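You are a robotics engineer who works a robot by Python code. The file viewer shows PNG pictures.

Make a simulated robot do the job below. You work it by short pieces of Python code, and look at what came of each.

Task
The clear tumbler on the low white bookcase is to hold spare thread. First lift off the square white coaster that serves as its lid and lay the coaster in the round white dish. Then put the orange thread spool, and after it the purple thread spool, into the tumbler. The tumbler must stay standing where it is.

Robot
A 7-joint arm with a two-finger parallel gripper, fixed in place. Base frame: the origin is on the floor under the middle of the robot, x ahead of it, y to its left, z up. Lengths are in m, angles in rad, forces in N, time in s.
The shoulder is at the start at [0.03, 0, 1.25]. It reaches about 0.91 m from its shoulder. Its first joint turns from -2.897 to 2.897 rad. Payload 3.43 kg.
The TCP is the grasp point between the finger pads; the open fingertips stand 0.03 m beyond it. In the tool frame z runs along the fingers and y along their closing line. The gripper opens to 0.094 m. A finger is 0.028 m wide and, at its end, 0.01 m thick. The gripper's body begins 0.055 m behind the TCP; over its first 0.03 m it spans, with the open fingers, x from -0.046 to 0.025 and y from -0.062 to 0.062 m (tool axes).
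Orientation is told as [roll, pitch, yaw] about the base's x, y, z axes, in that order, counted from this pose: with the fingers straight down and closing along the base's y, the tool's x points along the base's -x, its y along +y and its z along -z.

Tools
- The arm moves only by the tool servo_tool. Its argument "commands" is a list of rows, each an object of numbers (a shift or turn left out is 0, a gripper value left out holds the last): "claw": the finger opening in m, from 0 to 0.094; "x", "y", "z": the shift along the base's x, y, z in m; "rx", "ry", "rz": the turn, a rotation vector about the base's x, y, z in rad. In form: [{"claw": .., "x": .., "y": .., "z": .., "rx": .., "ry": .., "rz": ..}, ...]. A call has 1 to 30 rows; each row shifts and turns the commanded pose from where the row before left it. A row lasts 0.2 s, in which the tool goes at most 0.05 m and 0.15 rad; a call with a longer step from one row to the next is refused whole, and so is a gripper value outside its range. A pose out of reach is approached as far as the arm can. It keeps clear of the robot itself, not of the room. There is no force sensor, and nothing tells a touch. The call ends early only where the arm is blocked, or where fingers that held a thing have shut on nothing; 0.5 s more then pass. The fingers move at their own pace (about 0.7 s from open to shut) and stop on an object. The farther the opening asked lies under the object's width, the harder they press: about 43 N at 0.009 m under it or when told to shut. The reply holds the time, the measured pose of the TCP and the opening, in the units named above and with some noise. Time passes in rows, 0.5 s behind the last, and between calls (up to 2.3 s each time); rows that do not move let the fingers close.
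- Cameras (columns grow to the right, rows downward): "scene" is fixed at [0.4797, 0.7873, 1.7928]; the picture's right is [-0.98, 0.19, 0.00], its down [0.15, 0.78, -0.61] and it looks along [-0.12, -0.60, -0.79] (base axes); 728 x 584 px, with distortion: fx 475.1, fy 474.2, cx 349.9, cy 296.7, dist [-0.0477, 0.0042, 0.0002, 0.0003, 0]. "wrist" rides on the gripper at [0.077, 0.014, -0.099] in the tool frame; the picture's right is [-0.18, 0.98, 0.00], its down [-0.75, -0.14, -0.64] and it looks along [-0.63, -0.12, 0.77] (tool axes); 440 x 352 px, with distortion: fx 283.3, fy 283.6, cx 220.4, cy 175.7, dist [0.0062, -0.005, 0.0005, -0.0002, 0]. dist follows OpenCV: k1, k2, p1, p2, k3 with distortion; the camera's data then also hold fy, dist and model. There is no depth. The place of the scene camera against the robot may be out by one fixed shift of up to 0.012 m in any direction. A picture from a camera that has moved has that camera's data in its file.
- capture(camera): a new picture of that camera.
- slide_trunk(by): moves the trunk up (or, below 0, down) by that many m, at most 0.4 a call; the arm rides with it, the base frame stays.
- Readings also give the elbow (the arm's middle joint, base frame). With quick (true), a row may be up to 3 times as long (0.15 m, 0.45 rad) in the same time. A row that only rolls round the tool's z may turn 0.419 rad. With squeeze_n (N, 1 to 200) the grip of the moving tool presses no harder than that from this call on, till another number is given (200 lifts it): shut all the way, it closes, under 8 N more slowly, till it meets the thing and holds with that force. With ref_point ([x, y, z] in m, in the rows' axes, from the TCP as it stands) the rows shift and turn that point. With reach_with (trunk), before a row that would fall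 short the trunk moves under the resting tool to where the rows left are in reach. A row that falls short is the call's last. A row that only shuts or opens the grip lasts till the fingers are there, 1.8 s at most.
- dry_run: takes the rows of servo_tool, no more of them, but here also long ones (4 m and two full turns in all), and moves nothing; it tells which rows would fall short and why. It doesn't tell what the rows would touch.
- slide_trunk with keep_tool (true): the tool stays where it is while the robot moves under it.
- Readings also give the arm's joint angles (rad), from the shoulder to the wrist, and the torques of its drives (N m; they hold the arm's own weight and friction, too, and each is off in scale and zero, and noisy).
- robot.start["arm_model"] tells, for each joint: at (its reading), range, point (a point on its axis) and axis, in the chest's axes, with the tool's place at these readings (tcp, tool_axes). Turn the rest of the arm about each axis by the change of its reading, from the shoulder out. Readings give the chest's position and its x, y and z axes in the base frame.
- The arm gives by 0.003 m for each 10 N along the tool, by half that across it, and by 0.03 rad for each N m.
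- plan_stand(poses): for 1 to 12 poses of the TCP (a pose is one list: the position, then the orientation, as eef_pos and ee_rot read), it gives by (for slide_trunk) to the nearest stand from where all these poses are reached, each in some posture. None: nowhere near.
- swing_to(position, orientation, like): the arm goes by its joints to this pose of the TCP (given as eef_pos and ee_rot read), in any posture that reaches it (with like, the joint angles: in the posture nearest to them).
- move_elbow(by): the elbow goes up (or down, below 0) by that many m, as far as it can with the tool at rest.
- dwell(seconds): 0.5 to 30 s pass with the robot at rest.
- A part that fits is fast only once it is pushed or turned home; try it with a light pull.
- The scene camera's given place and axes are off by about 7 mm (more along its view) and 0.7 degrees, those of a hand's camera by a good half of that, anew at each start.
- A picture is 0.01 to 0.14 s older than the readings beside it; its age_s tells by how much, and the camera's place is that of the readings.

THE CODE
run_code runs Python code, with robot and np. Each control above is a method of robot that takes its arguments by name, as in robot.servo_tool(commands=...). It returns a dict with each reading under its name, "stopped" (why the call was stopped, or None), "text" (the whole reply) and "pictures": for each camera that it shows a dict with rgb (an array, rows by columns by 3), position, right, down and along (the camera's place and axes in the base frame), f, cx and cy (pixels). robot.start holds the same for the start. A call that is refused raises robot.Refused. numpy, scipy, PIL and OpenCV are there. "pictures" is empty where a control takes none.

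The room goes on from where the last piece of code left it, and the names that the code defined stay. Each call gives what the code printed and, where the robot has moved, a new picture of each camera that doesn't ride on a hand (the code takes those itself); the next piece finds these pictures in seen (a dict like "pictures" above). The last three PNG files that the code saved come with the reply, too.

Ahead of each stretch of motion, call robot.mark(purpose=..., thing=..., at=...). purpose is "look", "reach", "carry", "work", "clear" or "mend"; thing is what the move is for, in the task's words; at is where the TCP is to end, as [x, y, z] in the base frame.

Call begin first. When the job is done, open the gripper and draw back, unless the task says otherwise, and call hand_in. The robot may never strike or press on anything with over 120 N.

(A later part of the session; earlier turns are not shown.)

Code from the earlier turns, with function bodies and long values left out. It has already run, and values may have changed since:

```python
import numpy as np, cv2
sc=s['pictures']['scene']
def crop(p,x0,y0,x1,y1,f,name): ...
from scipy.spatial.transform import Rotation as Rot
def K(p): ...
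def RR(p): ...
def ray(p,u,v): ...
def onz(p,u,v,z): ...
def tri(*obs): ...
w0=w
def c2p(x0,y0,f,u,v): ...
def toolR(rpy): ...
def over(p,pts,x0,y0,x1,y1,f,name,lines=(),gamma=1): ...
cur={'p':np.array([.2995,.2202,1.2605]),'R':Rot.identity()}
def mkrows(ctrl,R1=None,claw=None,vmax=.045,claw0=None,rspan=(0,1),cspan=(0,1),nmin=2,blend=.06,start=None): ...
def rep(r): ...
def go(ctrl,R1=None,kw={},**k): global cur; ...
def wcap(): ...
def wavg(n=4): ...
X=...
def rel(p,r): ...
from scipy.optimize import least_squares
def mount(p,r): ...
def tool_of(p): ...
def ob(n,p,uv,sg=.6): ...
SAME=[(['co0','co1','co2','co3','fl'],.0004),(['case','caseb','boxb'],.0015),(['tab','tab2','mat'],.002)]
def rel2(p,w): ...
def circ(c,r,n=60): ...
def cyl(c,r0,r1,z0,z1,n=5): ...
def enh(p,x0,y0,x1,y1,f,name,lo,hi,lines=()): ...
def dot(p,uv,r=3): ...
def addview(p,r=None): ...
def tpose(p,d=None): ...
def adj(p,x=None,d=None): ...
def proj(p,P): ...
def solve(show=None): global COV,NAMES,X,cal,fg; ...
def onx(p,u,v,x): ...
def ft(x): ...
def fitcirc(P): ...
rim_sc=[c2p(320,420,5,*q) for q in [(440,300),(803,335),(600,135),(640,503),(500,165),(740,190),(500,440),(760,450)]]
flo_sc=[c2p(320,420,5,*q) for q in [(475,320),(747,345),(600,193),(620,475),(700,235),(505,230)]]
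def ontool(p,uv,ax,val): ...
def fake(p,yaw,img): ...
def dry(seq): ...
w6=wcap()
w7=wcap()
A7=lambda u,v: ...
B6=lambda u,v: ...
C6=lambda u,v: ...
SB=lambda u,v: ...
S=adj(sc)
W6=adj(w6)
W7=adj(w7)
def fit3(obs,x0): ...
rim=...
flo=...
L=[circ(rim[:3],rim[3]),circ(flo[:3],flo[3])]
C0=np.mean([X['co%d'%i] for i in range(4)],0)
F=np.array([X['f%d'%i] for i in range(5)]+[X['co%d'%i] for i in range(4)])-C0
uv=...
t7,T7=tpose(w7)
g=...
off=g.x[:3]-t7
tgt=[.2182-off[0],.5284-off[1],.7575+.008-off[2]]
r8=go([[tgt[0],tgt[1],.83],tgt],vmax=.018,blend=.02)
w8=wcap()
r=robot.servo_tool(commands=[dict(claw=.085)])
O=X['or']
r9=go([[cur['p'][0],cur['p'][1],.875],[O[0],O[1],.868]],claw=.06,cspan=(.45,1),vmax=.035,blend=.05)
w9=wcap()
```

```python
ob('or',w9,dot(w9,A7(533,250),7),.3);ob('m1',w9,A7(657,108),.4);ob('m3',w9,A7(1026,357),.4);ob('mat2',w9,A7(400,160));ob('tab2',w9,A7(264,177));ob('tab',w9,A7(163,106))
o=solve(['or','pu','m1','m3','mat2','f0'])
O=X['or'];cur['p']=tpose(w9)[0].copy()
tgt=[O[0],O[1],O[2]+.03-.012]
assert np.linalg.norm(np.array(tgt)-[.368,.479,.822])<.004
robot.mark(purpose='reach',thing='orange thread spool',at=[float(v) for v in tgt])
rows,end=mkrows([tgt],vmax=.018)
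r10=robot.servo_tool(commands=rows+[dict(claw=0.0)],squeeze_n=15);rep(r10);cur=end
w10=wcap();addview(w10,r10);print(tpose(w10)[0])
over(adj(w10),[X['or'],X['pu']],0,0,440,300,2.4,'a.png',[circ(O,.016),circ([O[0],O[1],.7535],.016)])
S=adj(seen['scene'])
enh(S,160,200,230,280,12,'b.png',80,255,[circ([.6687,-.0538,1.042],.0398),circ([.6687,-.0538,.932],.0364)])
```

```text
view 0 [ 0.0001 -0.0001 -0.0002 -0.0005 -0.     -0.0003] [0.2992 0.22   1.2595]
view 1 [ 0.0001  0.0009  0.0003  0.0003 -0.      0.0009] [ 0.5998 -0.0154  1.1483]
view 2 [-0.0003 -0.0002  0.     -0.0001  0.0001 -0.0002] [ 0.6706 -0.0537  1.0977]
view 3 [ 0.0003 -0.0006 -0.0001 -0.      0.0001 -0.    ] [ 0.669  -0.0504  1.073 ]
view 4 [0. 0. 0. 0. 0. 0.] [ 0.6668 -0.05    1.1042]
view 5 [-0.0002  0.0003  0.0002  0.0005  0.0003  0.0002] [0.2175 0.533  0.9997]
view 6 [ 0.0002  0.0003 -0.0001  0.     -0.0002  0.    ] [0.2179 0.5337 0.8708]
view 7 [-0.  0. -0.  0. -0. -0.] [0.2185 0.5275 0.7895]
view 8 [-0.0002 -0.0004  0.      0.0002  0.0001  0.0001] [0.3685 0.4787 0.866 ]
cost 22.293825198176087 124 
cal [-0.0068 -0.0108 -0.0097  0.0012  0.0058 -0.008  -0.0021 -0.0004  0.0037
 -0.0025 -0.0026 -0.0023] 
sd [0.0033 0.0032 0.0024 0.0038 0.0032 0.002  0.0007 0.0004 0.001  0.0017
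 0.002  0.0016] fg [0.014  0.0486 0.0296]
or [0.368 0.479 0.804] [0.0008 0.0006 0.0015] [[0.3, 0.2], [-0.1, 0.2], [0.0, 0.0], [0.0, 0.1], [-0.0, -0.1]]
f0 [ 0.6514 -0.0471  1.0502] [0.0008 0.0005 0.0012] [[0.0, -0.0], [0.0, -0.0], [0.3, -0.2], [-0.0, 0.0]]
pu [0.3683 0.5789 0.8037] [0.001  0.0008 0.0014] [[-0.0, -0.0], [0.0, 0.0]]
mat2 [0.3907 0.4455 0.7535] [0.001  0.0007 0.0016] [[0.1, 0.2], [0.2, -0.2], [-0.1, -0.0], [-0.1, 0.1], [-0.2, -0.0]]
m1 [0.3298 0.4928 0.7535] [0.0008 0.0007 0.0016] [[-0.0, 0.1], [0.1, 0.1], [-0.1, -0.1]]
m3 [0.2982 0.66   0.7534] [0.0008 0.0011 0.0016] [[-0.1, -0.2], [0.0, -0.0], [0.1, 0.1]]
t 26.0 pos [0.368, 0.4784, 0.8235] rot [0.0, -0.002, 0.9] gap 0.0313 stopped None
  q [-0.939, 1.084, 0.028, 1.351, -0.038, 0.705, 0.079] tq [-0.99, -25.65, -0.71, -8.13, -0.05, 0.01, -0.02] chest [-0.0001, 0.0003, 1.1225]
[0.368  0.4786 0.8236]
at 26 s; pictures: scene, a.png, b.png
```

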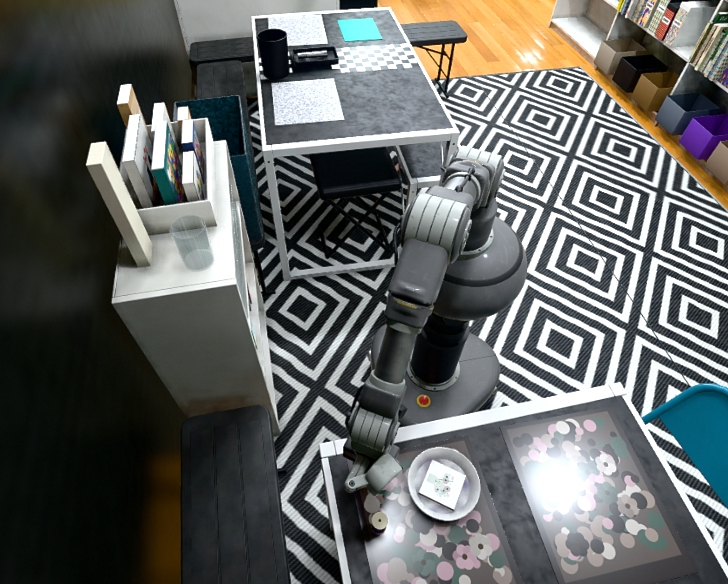

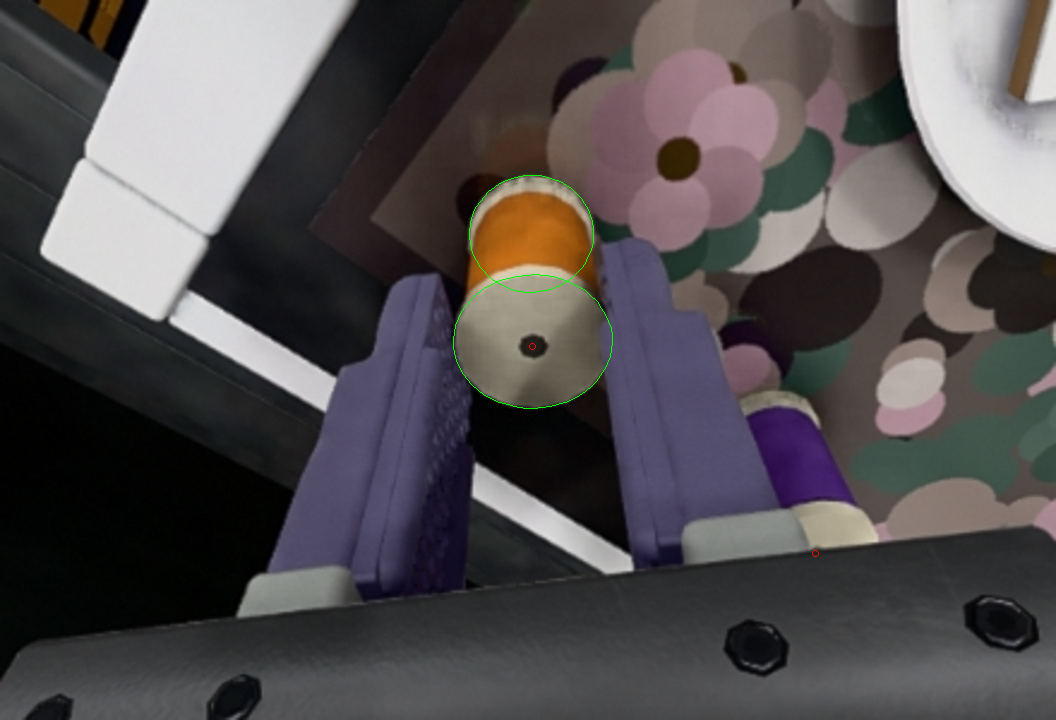

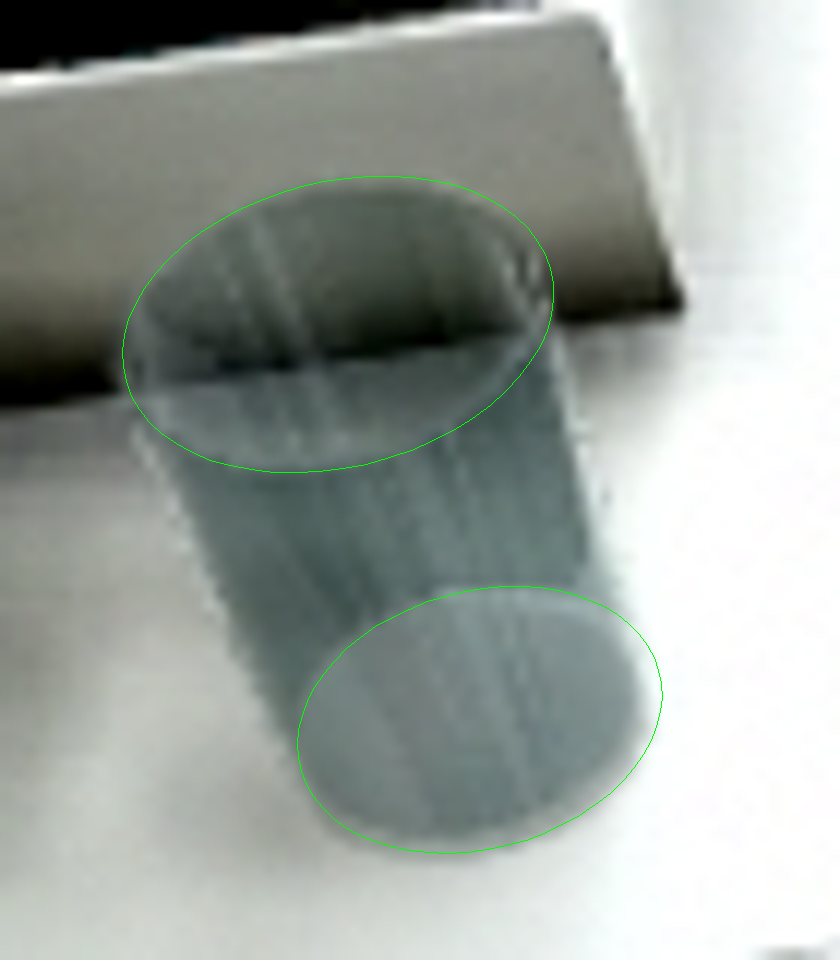

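```python
cur['p']=tpose(w10)[0].copy()
way=[[.368,.4786,.95],[.55,.17,1.155],[.6687,-.0538,1.138]]
rows,end=mkrows(way,Rot.from_euler('z',.1),blend=[.08,.12],rspan=(.08,.9))
d=robot.dry_run(commands=rows+[dict(z=-.09)])['text'];print(d,len(rows))
assert 'every row' in d
robot.mark(purpose='carry',thing='orange thread spool',at=[.6687,-.0538,1.048])
r11=go(way,Rot.from_euler('z',.1),blend=[.08,.12],rspan=(.08,.9))
w11=wcap();addview(w11,r11);W11=adj(w11);print(tpose(w11)[0])
LT=[circ([.6687,-.0538,1.042],.0398),circ([.6687,-.0538,.932],.0364)]
over(W11,[],0,0,440,300,2.4,'a.png',LT)
enh(W11,150,0,290,150,7,'b.png',100,240)
```

```text
every row is in reach 21
t 30.7 pos [0.6678, -0.0553, 1.1378] rot [-0.001, 0.0, 0.098] gap 0.0313 stopped None
  q [0.003, 0.876, -0.216, 0.773, 0.168, 1.504, -0.251] tq [-1.02, -25.9, -2.13, -10.23, -0.05, 0.0, -0.03] chest [0.0001, 0.0001, 1.1223]
  rows 21 err [-0.0009 -0.0015 -0.0002] []
[ 0.667  -0.0543  1.1373]
at 31 s; pictures: scene, a.png, b.png
```

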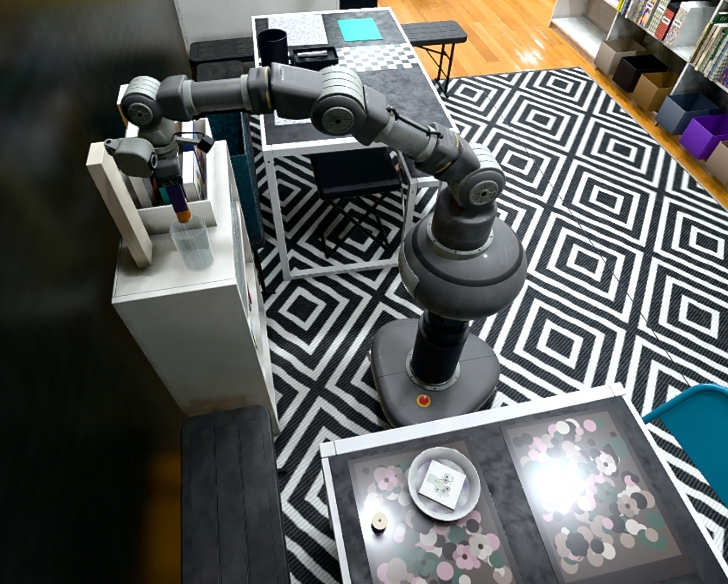

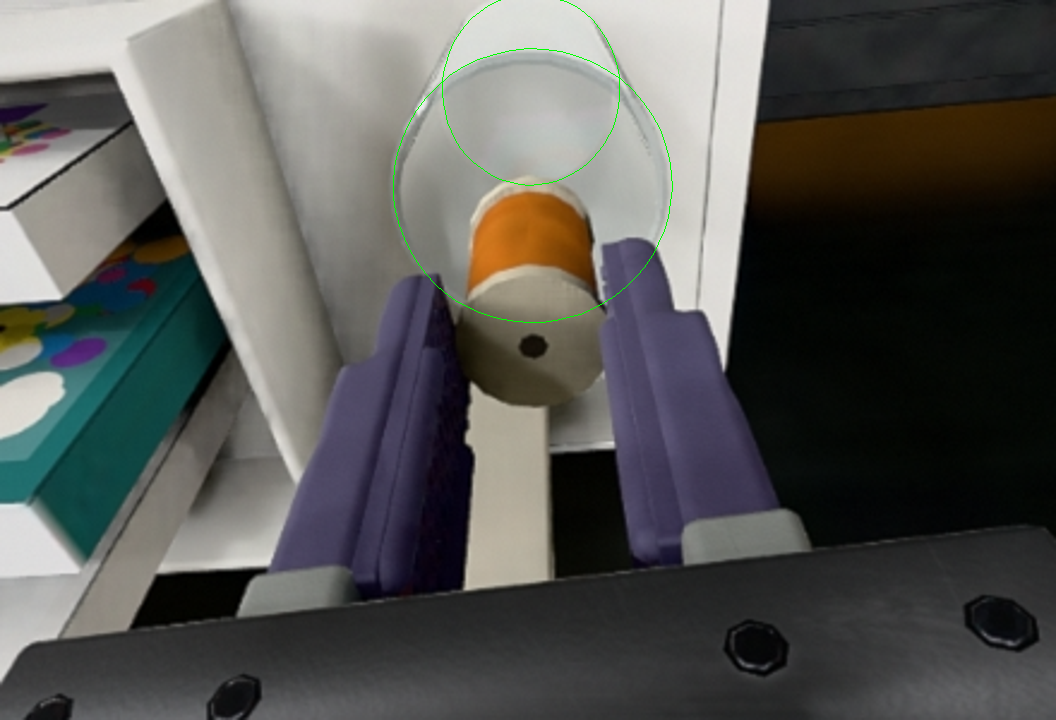

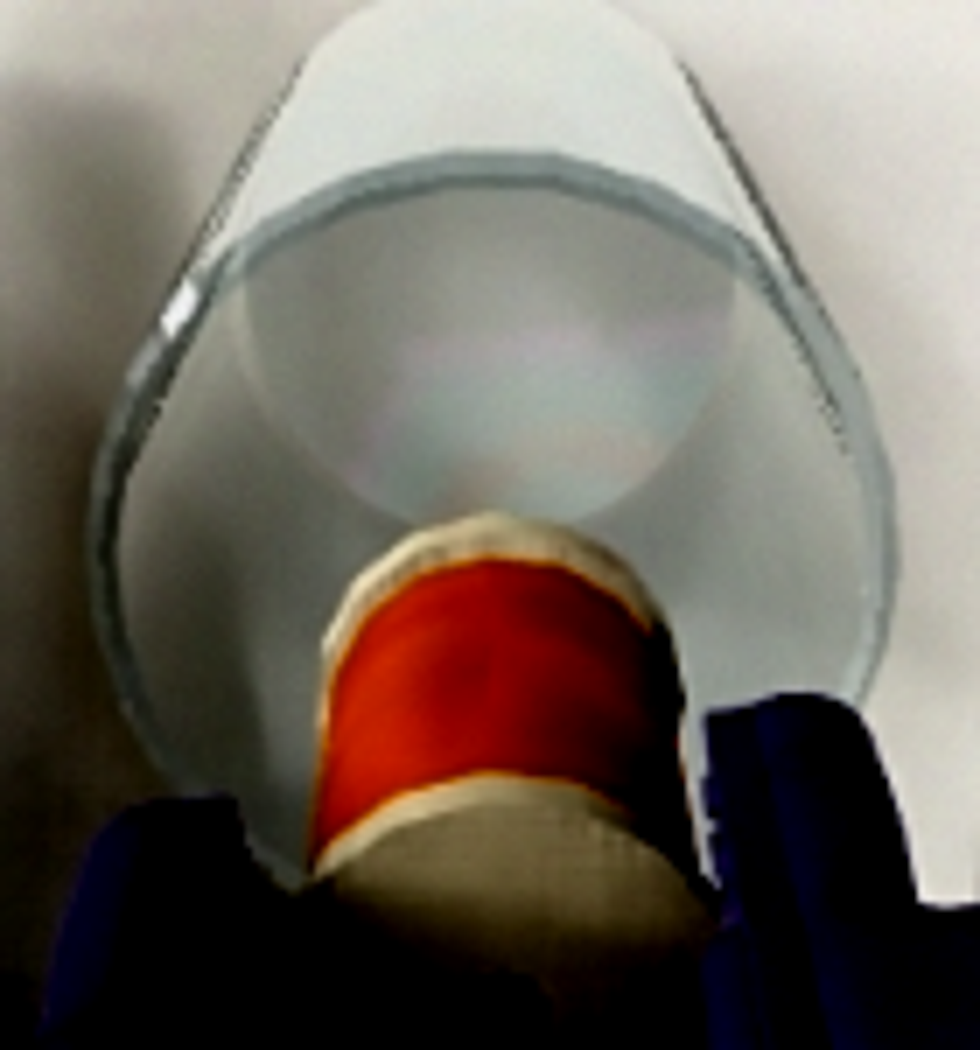

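```python
E=lambda u,v:c2p(150,0,7,u,v)
ci=fitcirc([onz(W11,*E(*q),1.0422) for q in [(118,545),(300,230),(400,193),(500,185),(600,198),(700,245),(868,540),(850,680),(140,690),(200,790)]])
co=fitcirc([onz(W11,*E(*q),1.0422) for q in [(88,540),(480,150),(900,540),(300,198),(700,205),(120,700),(875,680),(125,380),(860,370)]])
cf=fitcirc([onz(W11,*E(*q),.937) for q in [(243,290),(280,420),(400,525),(600,515),(700,410),(735,290)]])
print(ci,co,cf)
for q in [(603,245),(655,245),(672,311),(706,313),(722,370),(752,445),(780,508),(440,275),(393,287),(378,352),(341,368),(322,440),(268,572)]: print(q,ontool(w11,A7(*q),0,.014))
```

```text
(array([ 0.669 , -0.0549]), np.float64(0.03709956299034763)) (array([ 0.669 , -0.0548]), np.float64(0.03973416281757148)) (array([ 0.6693, -0.0554]), np.float64(0.034190186088269285))
(603, 245) [0.014  0.0169 0.0296]
(655, 245) [0.014  0.0266 0.0258]
(672, 311) [0.014  0.0259 0.0018]
(706, 313) [ 0.014   0.031  -0.0004]
(722, 370) [ 0.014   0.0302 -0.0159]
(752, 445) [ 0.014   0.0304 -0.032 ]
(780, 508) [ 0.014   0.0308 -0.0427]
(440, 275) [ 0.014  -0.0161  0.0287]
(393, 287) [ 0.014  -0.0257  0.027 ]
(378, 352) [ 0.014  -0.0247  0.0036]
(341, 368) [ 0.014  -0.0308  0.0004]
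(322, 440) [ 0.014  -0.0297 -0.0185]
(268, 572) [ 0.014  -0.0307 -0.0428]
at 31 s; pictures: none, as the robot has not moved
```

```python
cur['p']=tpose(w11)[0].copy()
robot.mark(purpose='carry',thing='orange thread spool',at=[.669,-.0548,1.048])
r12=go([[.669,-.0548,1.10],[.669,-.0548,1.048]],vmax=.02,blend=.02)
w12=wcap();addview(w12,r12);W12=adj(w12);print(tpose(w12)[0])
LT=[circ([.669,-.0548,1.0422],.0371)]
over(W12,[],80,20,360,260,3.6,'a.png',LT)
```

```text
t 33.0 pos [0.6702, -0.054, 1.0475] rot [-0.001, 0.0, 0.098] gap 0.0313 stopped None
  q [-0.009, 0.915, -0.204, 0.965, 0.168, 1.274, -0.265] tq [-1.64, -27.2, -2.31, -9.25, -0.06, -0.07, -0.01] chest [0.0001, 0.0001, 1.1223]
  rows 8 err [ 0.0012  0.0008 -0.0005] []
[ 0.6696 -0.054   1.0479]
at 33 s; pictures: scene, a.png
```

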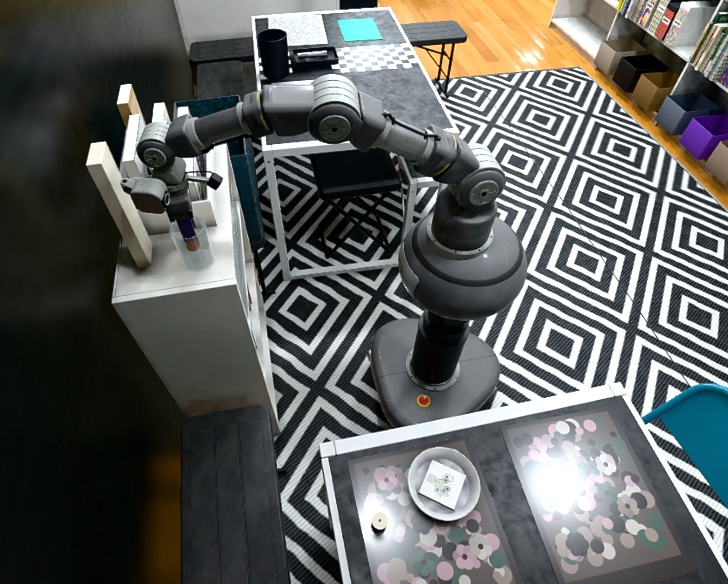

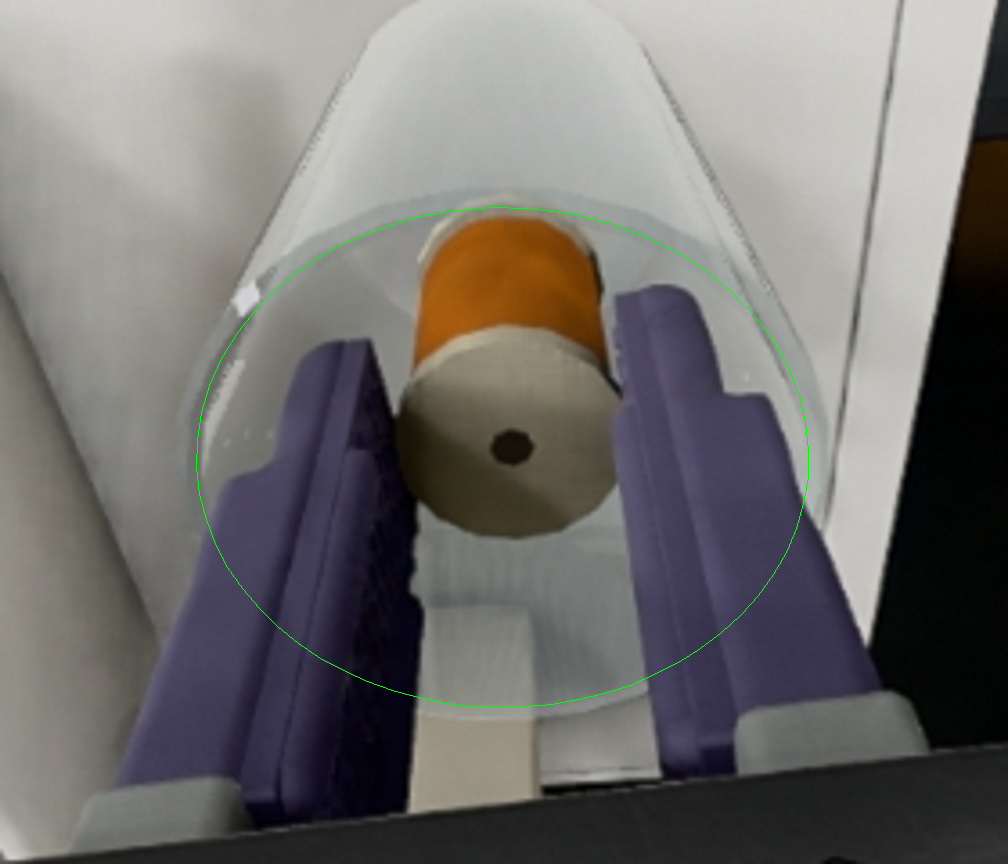

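```python
robot.mark(purpose='clear',thing='orange thread spool',at=[.669,-.0548,1.11])
r13=robot.servo_tool(commands=[dict(claw=.036)]);rep(r13)
w13=wcap();addview(w13,r13);W13=adj(w13)
over(W13,[],80,20,360,260,3.6,'a.png',LT)
```

```text
t 33.5 pos [0.6706, -0.0539, 1.0474] rot [-0.001, 0.0, 0.098] gap 0.0359 stopped None
  q [-0.009, 0.916, -0.204, 0.962, 0.168, 1.276, -0.264] tq [-1.17, -26.36, -2.35, -9.89, -0.03, 0.03, -0.03] chest [0.0001, 0.0001, 1.1223]
at 34 s; pictures: scene, a.png
```

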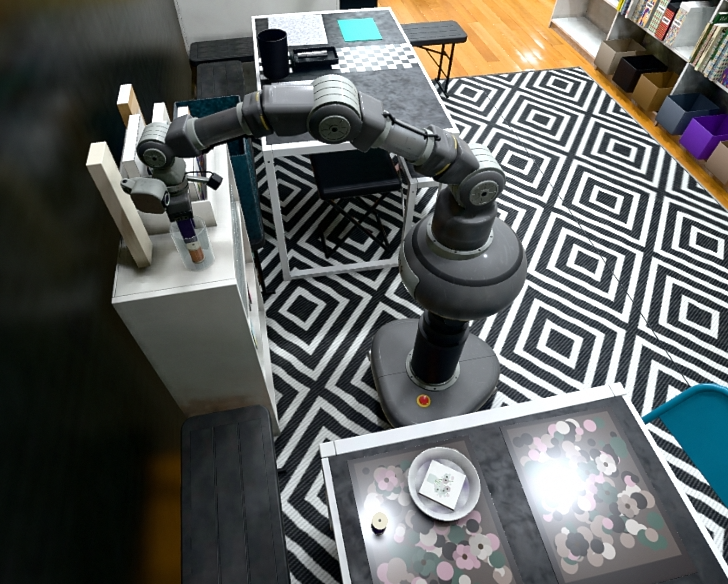

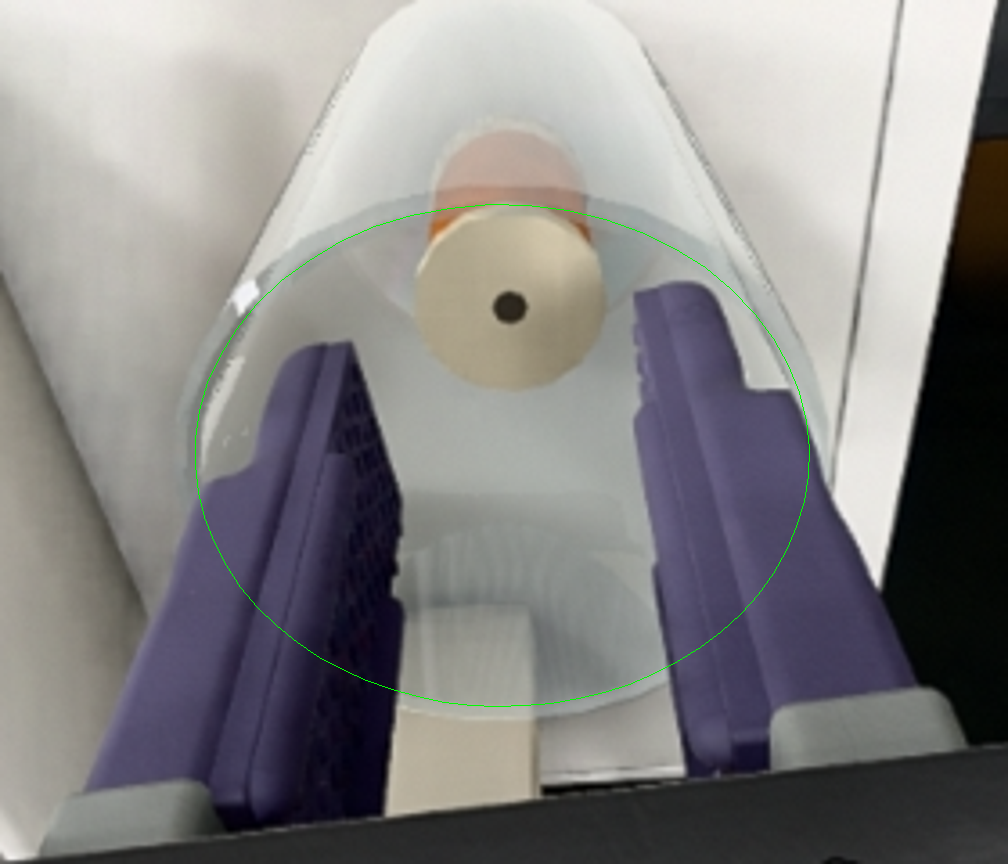

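```python
G=lambda u,v:c2p(80,20,3.6,u,v)
d13=dot(w13,G(510,307),8)
for z in (.98,.985,.99,.995): print(z,onz(W13,*d13,z),np.linalg.norm(onz(W13,*G(415,300),z)-onz(W13,*G(605,300),z)))
d12=dot(w12,G(512,447),9);zz=tpose(w12)[0][2]-.0196;print('held',onz(W12,*d12,zz))
print('ref dia',np.linalg.norm(onz(adj(w9),*A7(469,245),.804)-onz(adj(w9),*A7(598,245),.804)))
sc13=seen['scene'];crop(sc13,160,200,230,280,12,'b.png')
Pu=X['pu']
way=[[.669,-.0548,1.135],[.55,.2,1.10],[Pu[0],Pu[1],.90],[Pu[0],Pu[1],.866]]
kw=dict(blend=[.035,.12,.03],rspan=(.1,.9),claw=.06,cspan=(.25,1))
rows,end=mkrows(way,Rot.from_euler('z',.9),**kw)
print(np.cumsum([[q['x'],q['y'],q['z']] for q in rows[:6]],0))
d=robot.dry_run(commands=rows+[dict(z=-.045)])['text'];print(d,len(rows))
assert 'every row' in d
robot.mark(purpose='reach',thing='purple thread spool',at=[float(Pu[0]),float(Pu[1]),.822])
r14=go(way,Rot.from_euler('z',.9),**kw)
w14=wcap();addview(w14,r14);W14=adj(w14);print(tpose(w14)[0])
over(W14,[Pu],0,0,440,300,2.4,'a.png',[circ(Pu,.016),circ([Pu[0],Pu[1],.7535],.016)])
```

```text
0.98 [ 0.6736 -0.0539  0.98  ] 0.0326136393120928
0.985 [ 0.6712 -0.0538  0.985 ] 0.03161241183903301
0.99 [ 0.6687 -0.0536  0.99  ] 0.030611184365973224
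0.995 [ 0.6663 -0.0534  0.995 ] 0.029609956892913406
held [ 0.6701 -0.0539  1.0283]
ref dia 0.03195403100911983
[[ 0.      0.      0.0074]
 [ 0.      0.      0.0297]
 [-0.0009  0.0019  0.0667]
 [-0.0166  0.0356  0.0821]
 [-0.0354  0.0757  0.0766]
 [-0.0541  0.1158  0.0711]]
every row is in reach 22
t 38.6 pos [0.3686, 0.5797, 0.8655] rot [0.002, -0.002, 0.901] gap 0.0598 stopped None
  q [-1.031, 1.258, 0.026, 0.812, -0.028, 1.07, 0.152] tq [-0.94, -28.6, -0.98, -9.26, -0.03, -0.09, 0.0] chest [-0.0001, 0.0004, 1.1229]
  rows 22 err [ 0.0003  0.0008 -0.0005] []
[0.3684 0.5792 0.8662]
at 39 s; pictures: scene, b.png, a.png
```

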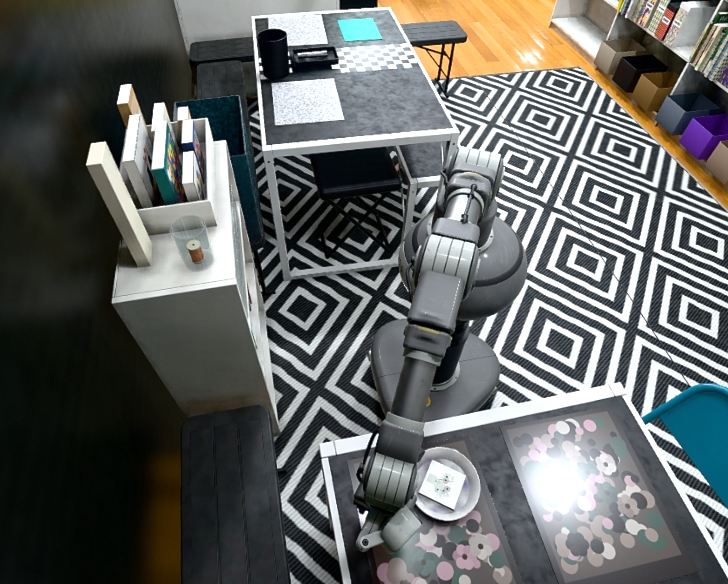

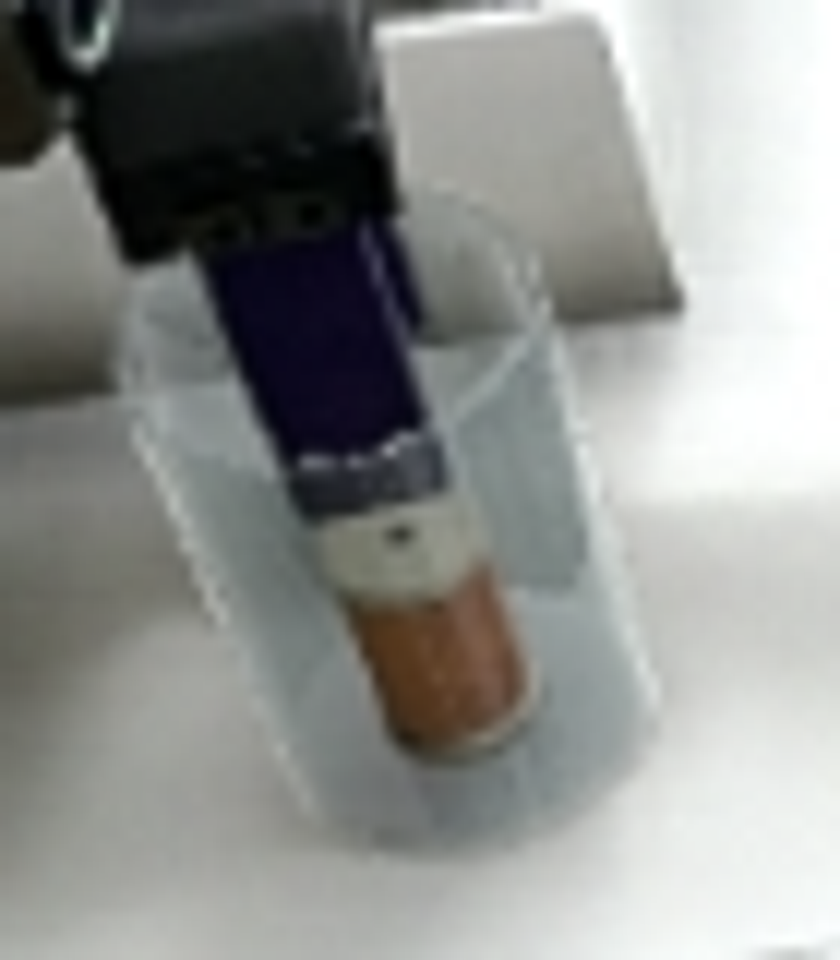

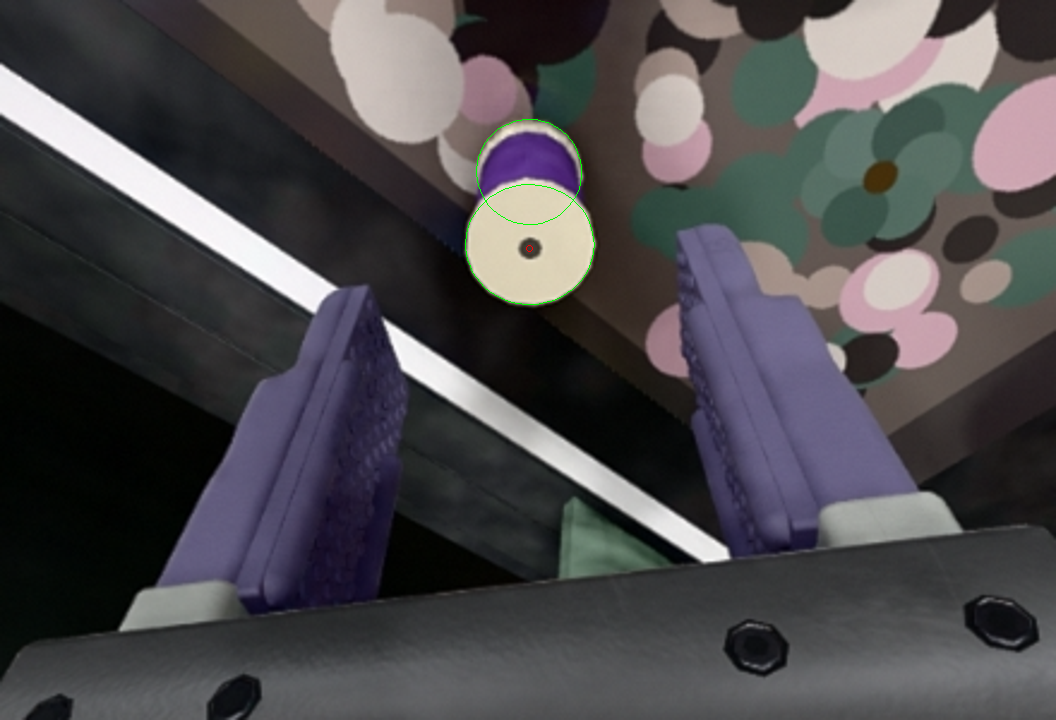

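```python
sc14=seen['scene']
print('orange top',tri((adj(sc14),*dot(sc14,c2p(160,200,12,400,535),2)),(W13,*d13)))
cur['p']=tpose(w14)[0].copy()
tgt=[Pu[0],Pu[1],.8225]
robot.mark(purpose='reach',thing='purple thread spool',at=[float(v) for v in tgt])
rows,end=mkrows([tgt],vmax=.018)
r15=robot.servo_tool(commands=rows+[dict(claw=0.0)],squeeze_n=15);rep(r15);cur=end
w15=wcap();addview(w15,r15);print(tpose(w15)[0])
over(adj(w15),[Pu],0,0,440,300,2.4,'a.png',[circ(Pu,.016),circ([Pu[0],Pu[1],.7535],.016)])
```

```text
orange top (array([ 0.6714, -0.0538,  0.9846]), [8.591696664972463e-05, 8.59169666496321e-05])
t 42.7 pos [0.3697, 0.5797, 0.8217] rot [0.002, 0.001, 0.9] gap 0.0306 stopped None
  q [-1.03, 1.351, 0.026, 0.752, -0.03, 1.038, 0.15] tq [-1.53, -29.27, -0.91, -9.68, -0.02, 0.01, 0.01] chest [0.0, 0.0005, 1.1229]
[0.3694 0.58   0.8218]
at 43 s; pictures: scene, a.png
```

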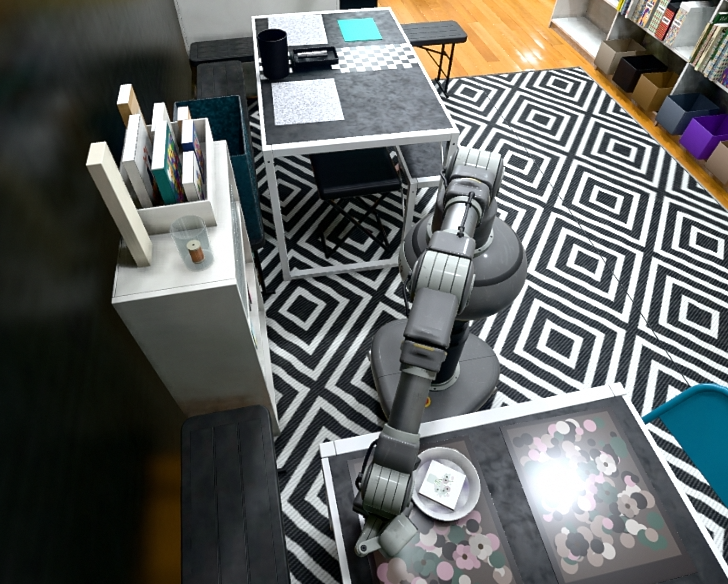

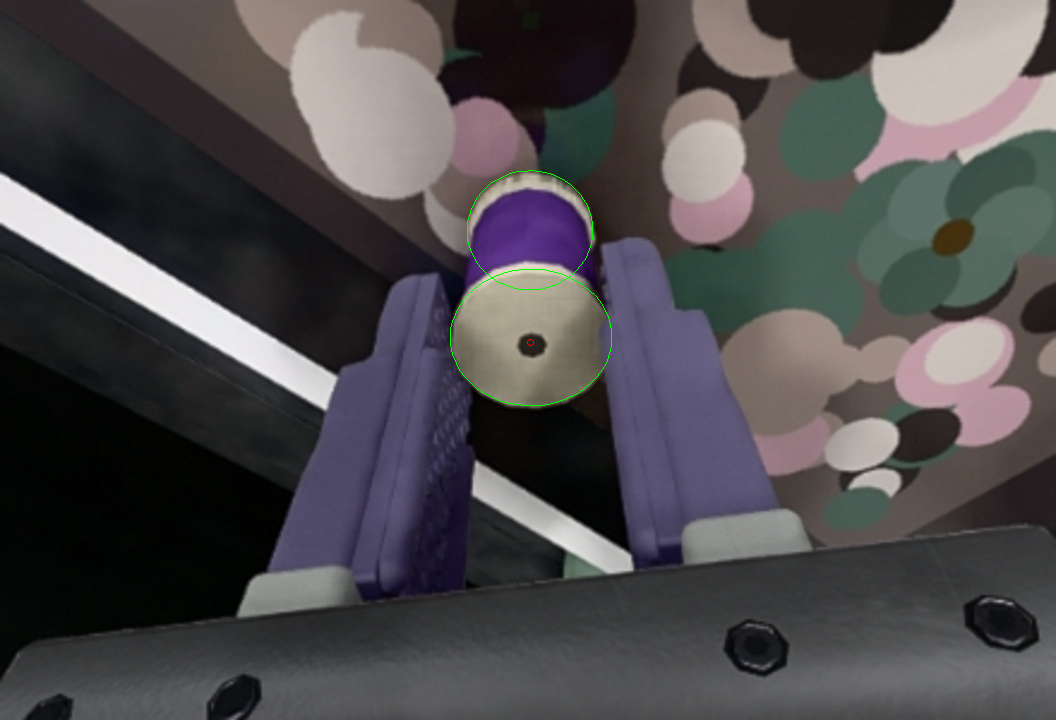

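```python
cur['p']=tpose(w15)[0].copy()
way=[[.369,.575,.94],[.55,.19,1.155],[.6705,-.0535,1.134]]
rows,end=mkrows(way,Rot.from_euler('z',.1),blend=[.08,.12],rspan=(.08,.9))
d=robot.dry_run(commands=rows+[dict(z=-.08)])['text'];print(d,len(rows))
assert 'every row' in d
robot.mark(purpose='carry',thing='purple thread spool',at=[.6705,-.054,1.0535])
r16=go(way,Rot.from_euler('z',.1),blend=[.08,.12],rspan=(.08,.9))
w16=wcap();addview(w16,r16);W16=adj(w16);print(tpose(w16)[0])
over(W16,[],100,0,340,200,4.2,'a.png',LT+[circ([.6714,-.0538,.9846],.016)])
```

```text
every row is in reach 22
t 44.6 pos [0.4109, 0.4832, 0.9897] rot [-0.001, -0.004, 0.727] gap 0.0186 stopped stopped in row 7: the held thing left the tool; the commanded pose is now the measured one
  q [-0.923, 0.876, -0.037, 1.206, 0.03, 1.056, 0.159] tq [-1.38, -25.42, -1.53, -9.23, 0.01, -0.08, 0.0] chest [-0.0001, 0.0002, 1.123]
  rows 22 err [-0.2596  0.5367 -0.1443] []
t: 44.6
eef_pos: [0.4109, 0.4832, 0.9897]
ee_rot: [-0.001, -0.004, 0.727]
finger_gap: 0.0186
joint angles: [-0.923, 0.876, -0.037, 1.206, 0.03, 1.056, 0.159]
joint torques: [-1.38, -25.42, -1.53, -9.23, 0.01, -0.08, 0.0]
elbow: [0.217, 0.2443, 1.3226]
joints allow a turn about the tool's z of: [3.316, -3.665]
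trunk travel left (down, up): [-0.13, 0.46]
chest position: [-0.0001, 0.0002, 1.123]
chest axes: [[1.0, 0.0, -0.0002], [0.0, 1.0, 0.0], [0.0002, 0.0, 1.0]]
stopped in row 7: the held thing left the tool; the commanded pose is now the measured one
[0.4108 0.4833 0.9901]
at 46 s; pictures: scene, a.png
```

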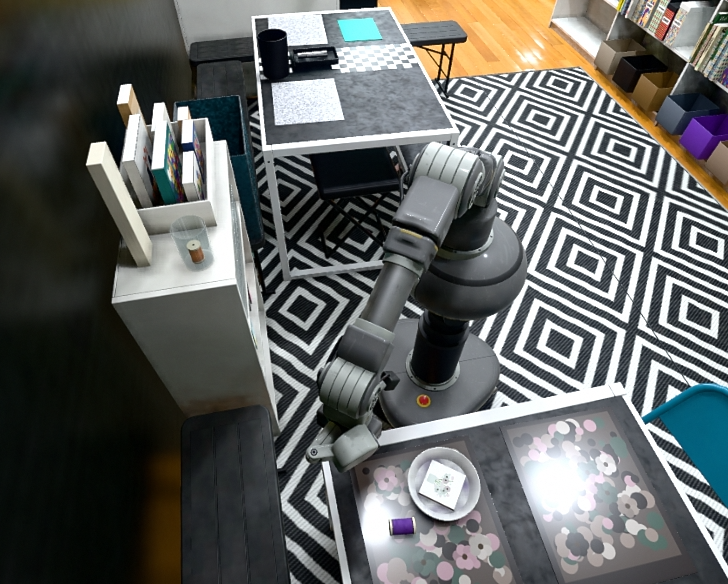

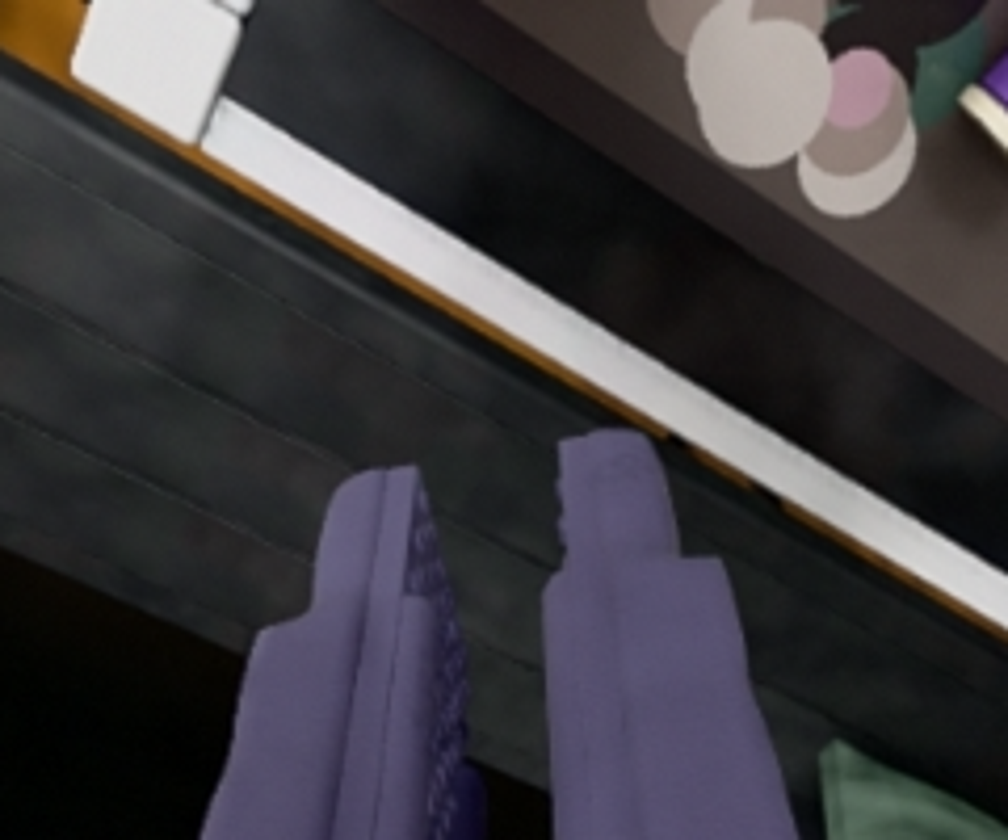

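```python
sc16=seen['scene']
w17=wcap();sc17=robot.capture(camera='scene')['pictures']['scene'];addview(w17)
print(np.abs(sc17['rgb'][505:545,380:425].astype(float)-sc16['rgb'][505:545,380:425]).mean(),np.abs(w17['rgb'][0:60,320:400].astype(float)-w16['rgb'][0:60,320:400]).mean())
crop(w17,0,0,440,352,2.3,'a.png')
crop(sc17,375,500,435,550,16,'b.png')
crop(w17,310,0,400,60,11,'c.png')
```

```text
0.7659259259259259 2.942013888888889
at 46 s; pictures: a.png, b.png, c.png
```

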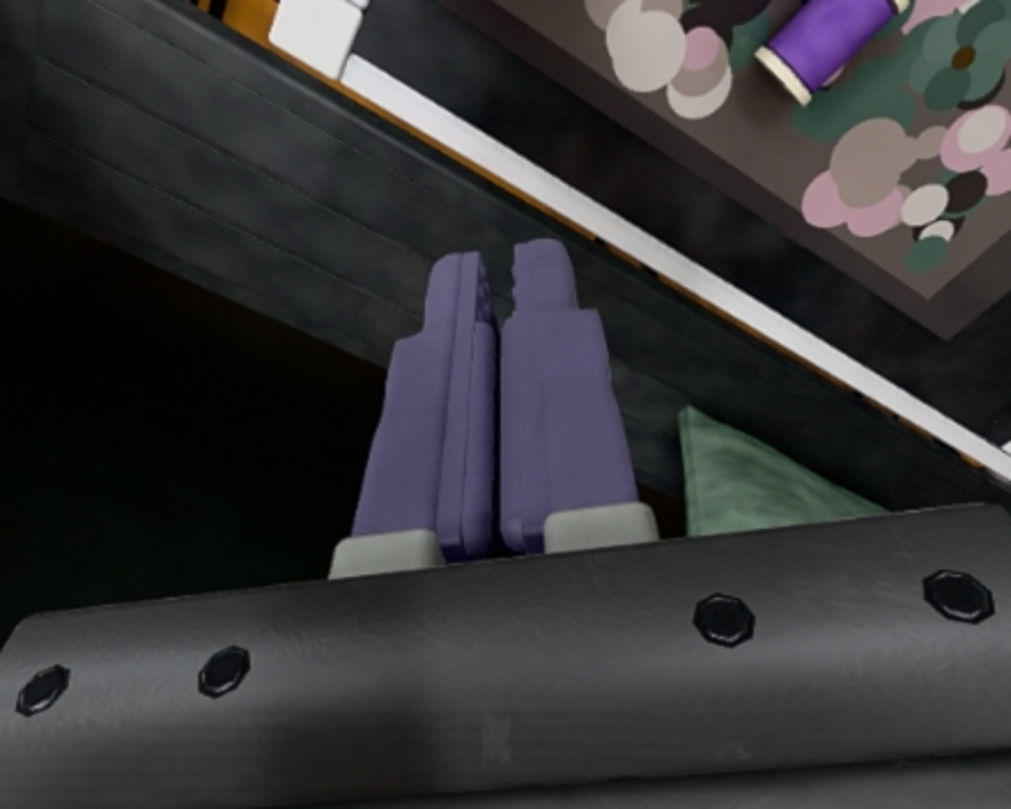

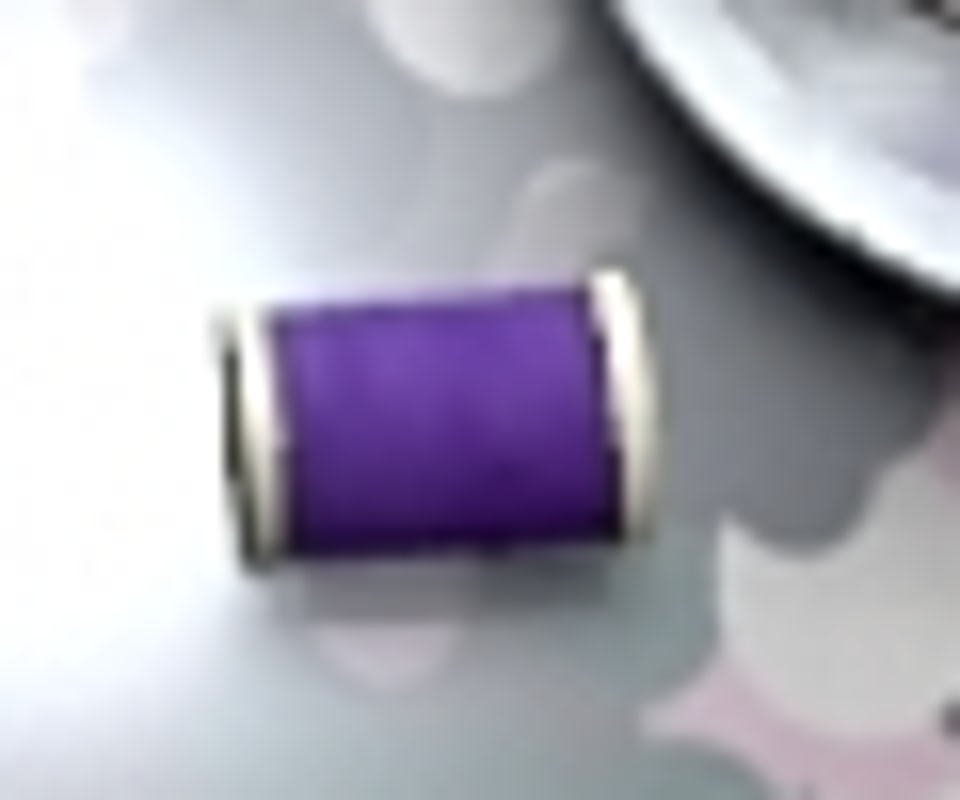

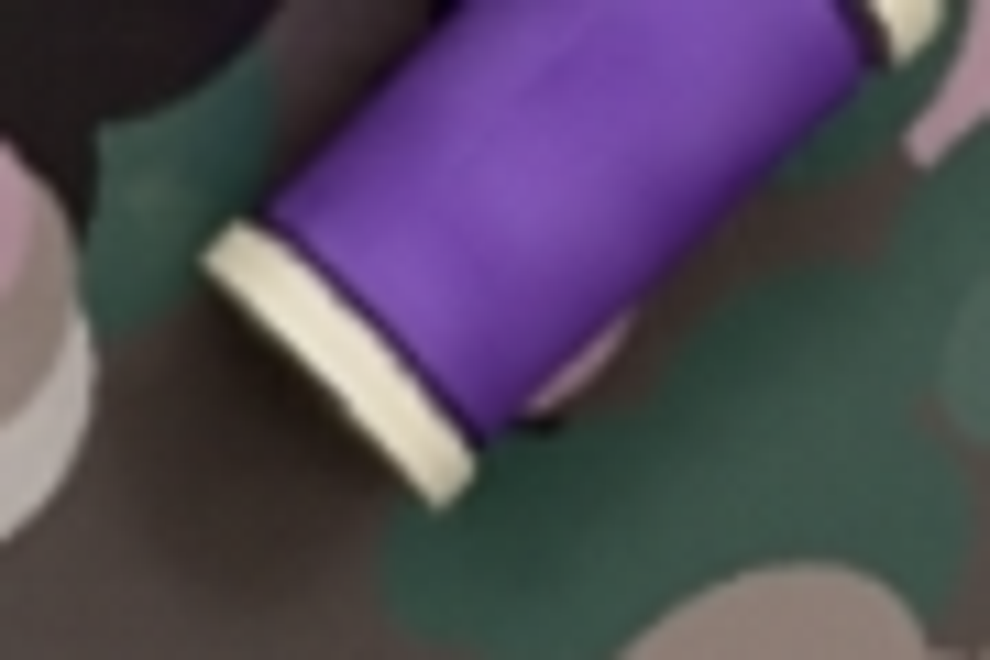

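```python
S=adj(sc17);H=lambda u,v:c2p(375,500,16,u,v)
a=(onz(S,*H(232,305),.7695)+onz(S,*H(262,572),.7695))/2;b=(onz(S,*H(606,268),.7695)+onz(S,*H(637,540),.7695))/2
Pc=(a+b)/2;yw=np.arctan2(*(a-b)[1::-1]);print(a,b,Pc,yw,np.linalg.norm(a-b))
W17=adj(w17);print([onz(W17,*c2p(310,0,11,*q),.7695) for q in [(218,240),(458,490),(915,50)]])
def spool_lines(c,yw):
    u=np.array([np.cos(yw),np.sin(yw),0]);v=np.array([-u[1],u[0],0]);t=np.linspace(0,2*np.pi,40)
    return [c+u*e+.016*(np.outer(np.cos(t),v)+np.outer(np.sin(t),[0,0,1])) for e in(-.025,.025)]
way=[[Pc[0],Pc[1],.90],[Pc[0],Pc[1],.845]];kw=dict(claw=.056,blend=.05,rspan=(0,.9))
rows,end=mkrows(way,Rot.from_euler('z',yw),**kw)
d=robot.dry_run(commands=rows+[dict(z=-.057)])['text'];print(d,len(rows))
assert 'every row' in d and abs(yw)<.4
robot.mark(purpose='mend',thing='purple thread spool',at=[float(Pc[0]),float(Pc[1]),.789])
r18=go(way,Rot.from_euler('z',yw),**kw)
w18=wcap();addview(w18,r18);W18=adj(w18);print(tpose(w18)[0])
over(W18,[Pc],80,0,360,220,3.6,'a.png',spool_lines(Pc,yw))
```

```text
[0.3472 0.5887 0.7695] [0.3007 0.5943 0.7695] [0.324  0.5915 0.7695] -0.12032307559371115 0.046862684429664486
[array([0.3449, 0.5708, 0.7695]), array([0.3486, 0.6059, 0.7695]), array([0.3023, 0.6122, 0.7695])]
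every row is in reach 10
t 48.2 pos [0.3252, 0.5924, 0.8463] rot [-0.005, 0.002, -0.116] gap 0.0556 stopped None
  q [-1.185, 1.265, -0.187, 0.876, 0.211, 1.018, 1.131] tq [-0.84, -28.36, -2.33, -9.24, -0.1, -0.17, -0.05] chest [-0.0001, 0.0004, 1.1231]
  rows 10 err [0.0012 0.0009 0.0013] []
[0.3246 0.5932 0.8464]
at 48 s; pictures: scene, a.png
```

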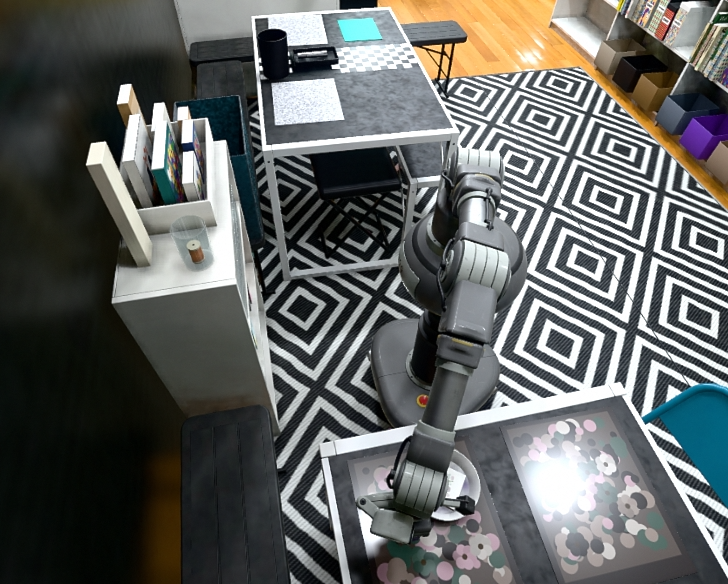

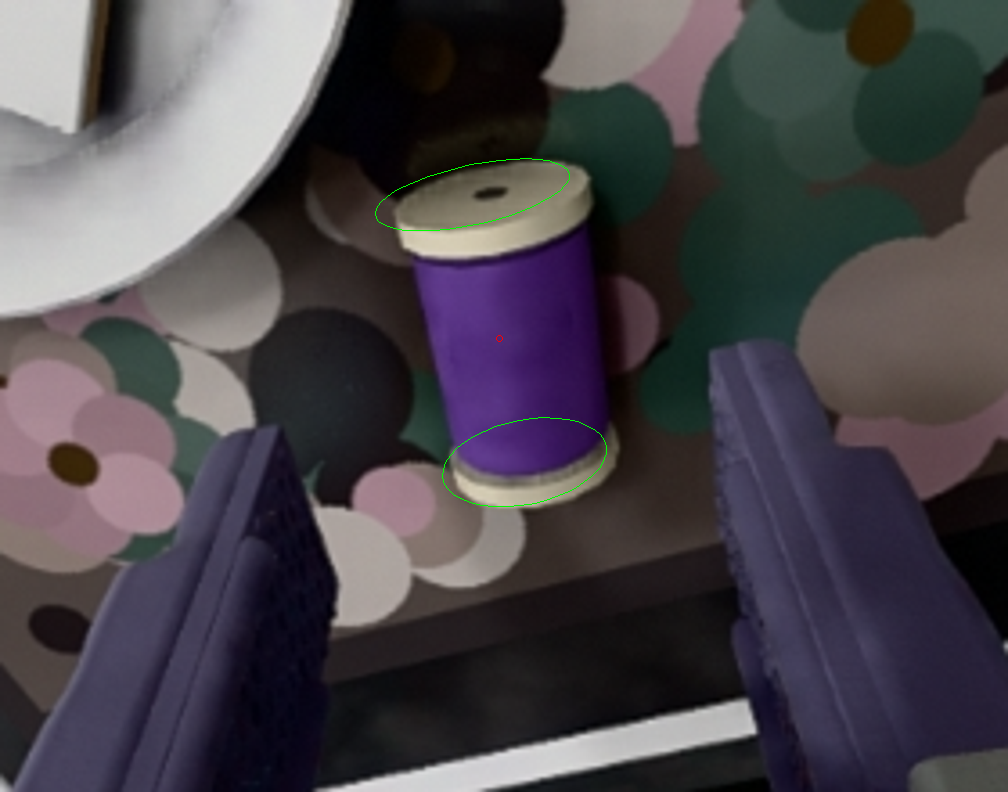

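```python
J=lambda u,v:c2p(80,0,3.6,u,v)
b=onz(W18,*J(490,192),.7695);a=(onz(W18,*J(453,473),.7695)+onz(W18,*J(620,450),.7695))/2
Pc=(a+b)/2;yw=np.arctan2(*(a-b)[1::-1]);print(a,b,Pc,yw,np.linalg.norm(a-b))
cur['p']=tpose(w18)[0].copy();cur['R']=Rot.from_euler('z',-.117)
tgt=[Pc[0],Pc[1],.788]
robot.mark(purpose='mend',thing='purple thread spool',at=[float(v) for v in tgt])
rows,end=mkrows([tgt],Rot.from_euler('z',yw),vmax=.018,rspan=(0,.6))
r19=robot.servo_tool(commands=rows+[dict(claw=0.0)],squeeze_n=30);rep(r19);cur=end
w19=wcap();addview(w19,r19);print(tpose(w19)[0])
over(adj(w19),[Pc],80,20,360,260,3.6,'a.png',spool_lines(Pc,yw))
```

```text
[0.3499 0.5906 0.7695] [0.2999 0.5974 0.7695] [0.3249 0.594  0.7695] -0.13411915692069817 0.05041053710306139
t 51.6 pos [0.3255, 0.5928, 0.7877] rot [-0.004, 0.003, -0.137] gap 0.0304 stopped None
  q [-1.176, 1.395, -0.182, 0.785, 0.218, 0.979, 1.155] tq [-1.19, -28.87, -2.33, -8.81, -0.1, -0.12, -0.01] chest [-0.0001, 0.0004, 1.1231]
[0.3251 0.5929 0.7876]
at 52 s; pictures: scene, a.png
```

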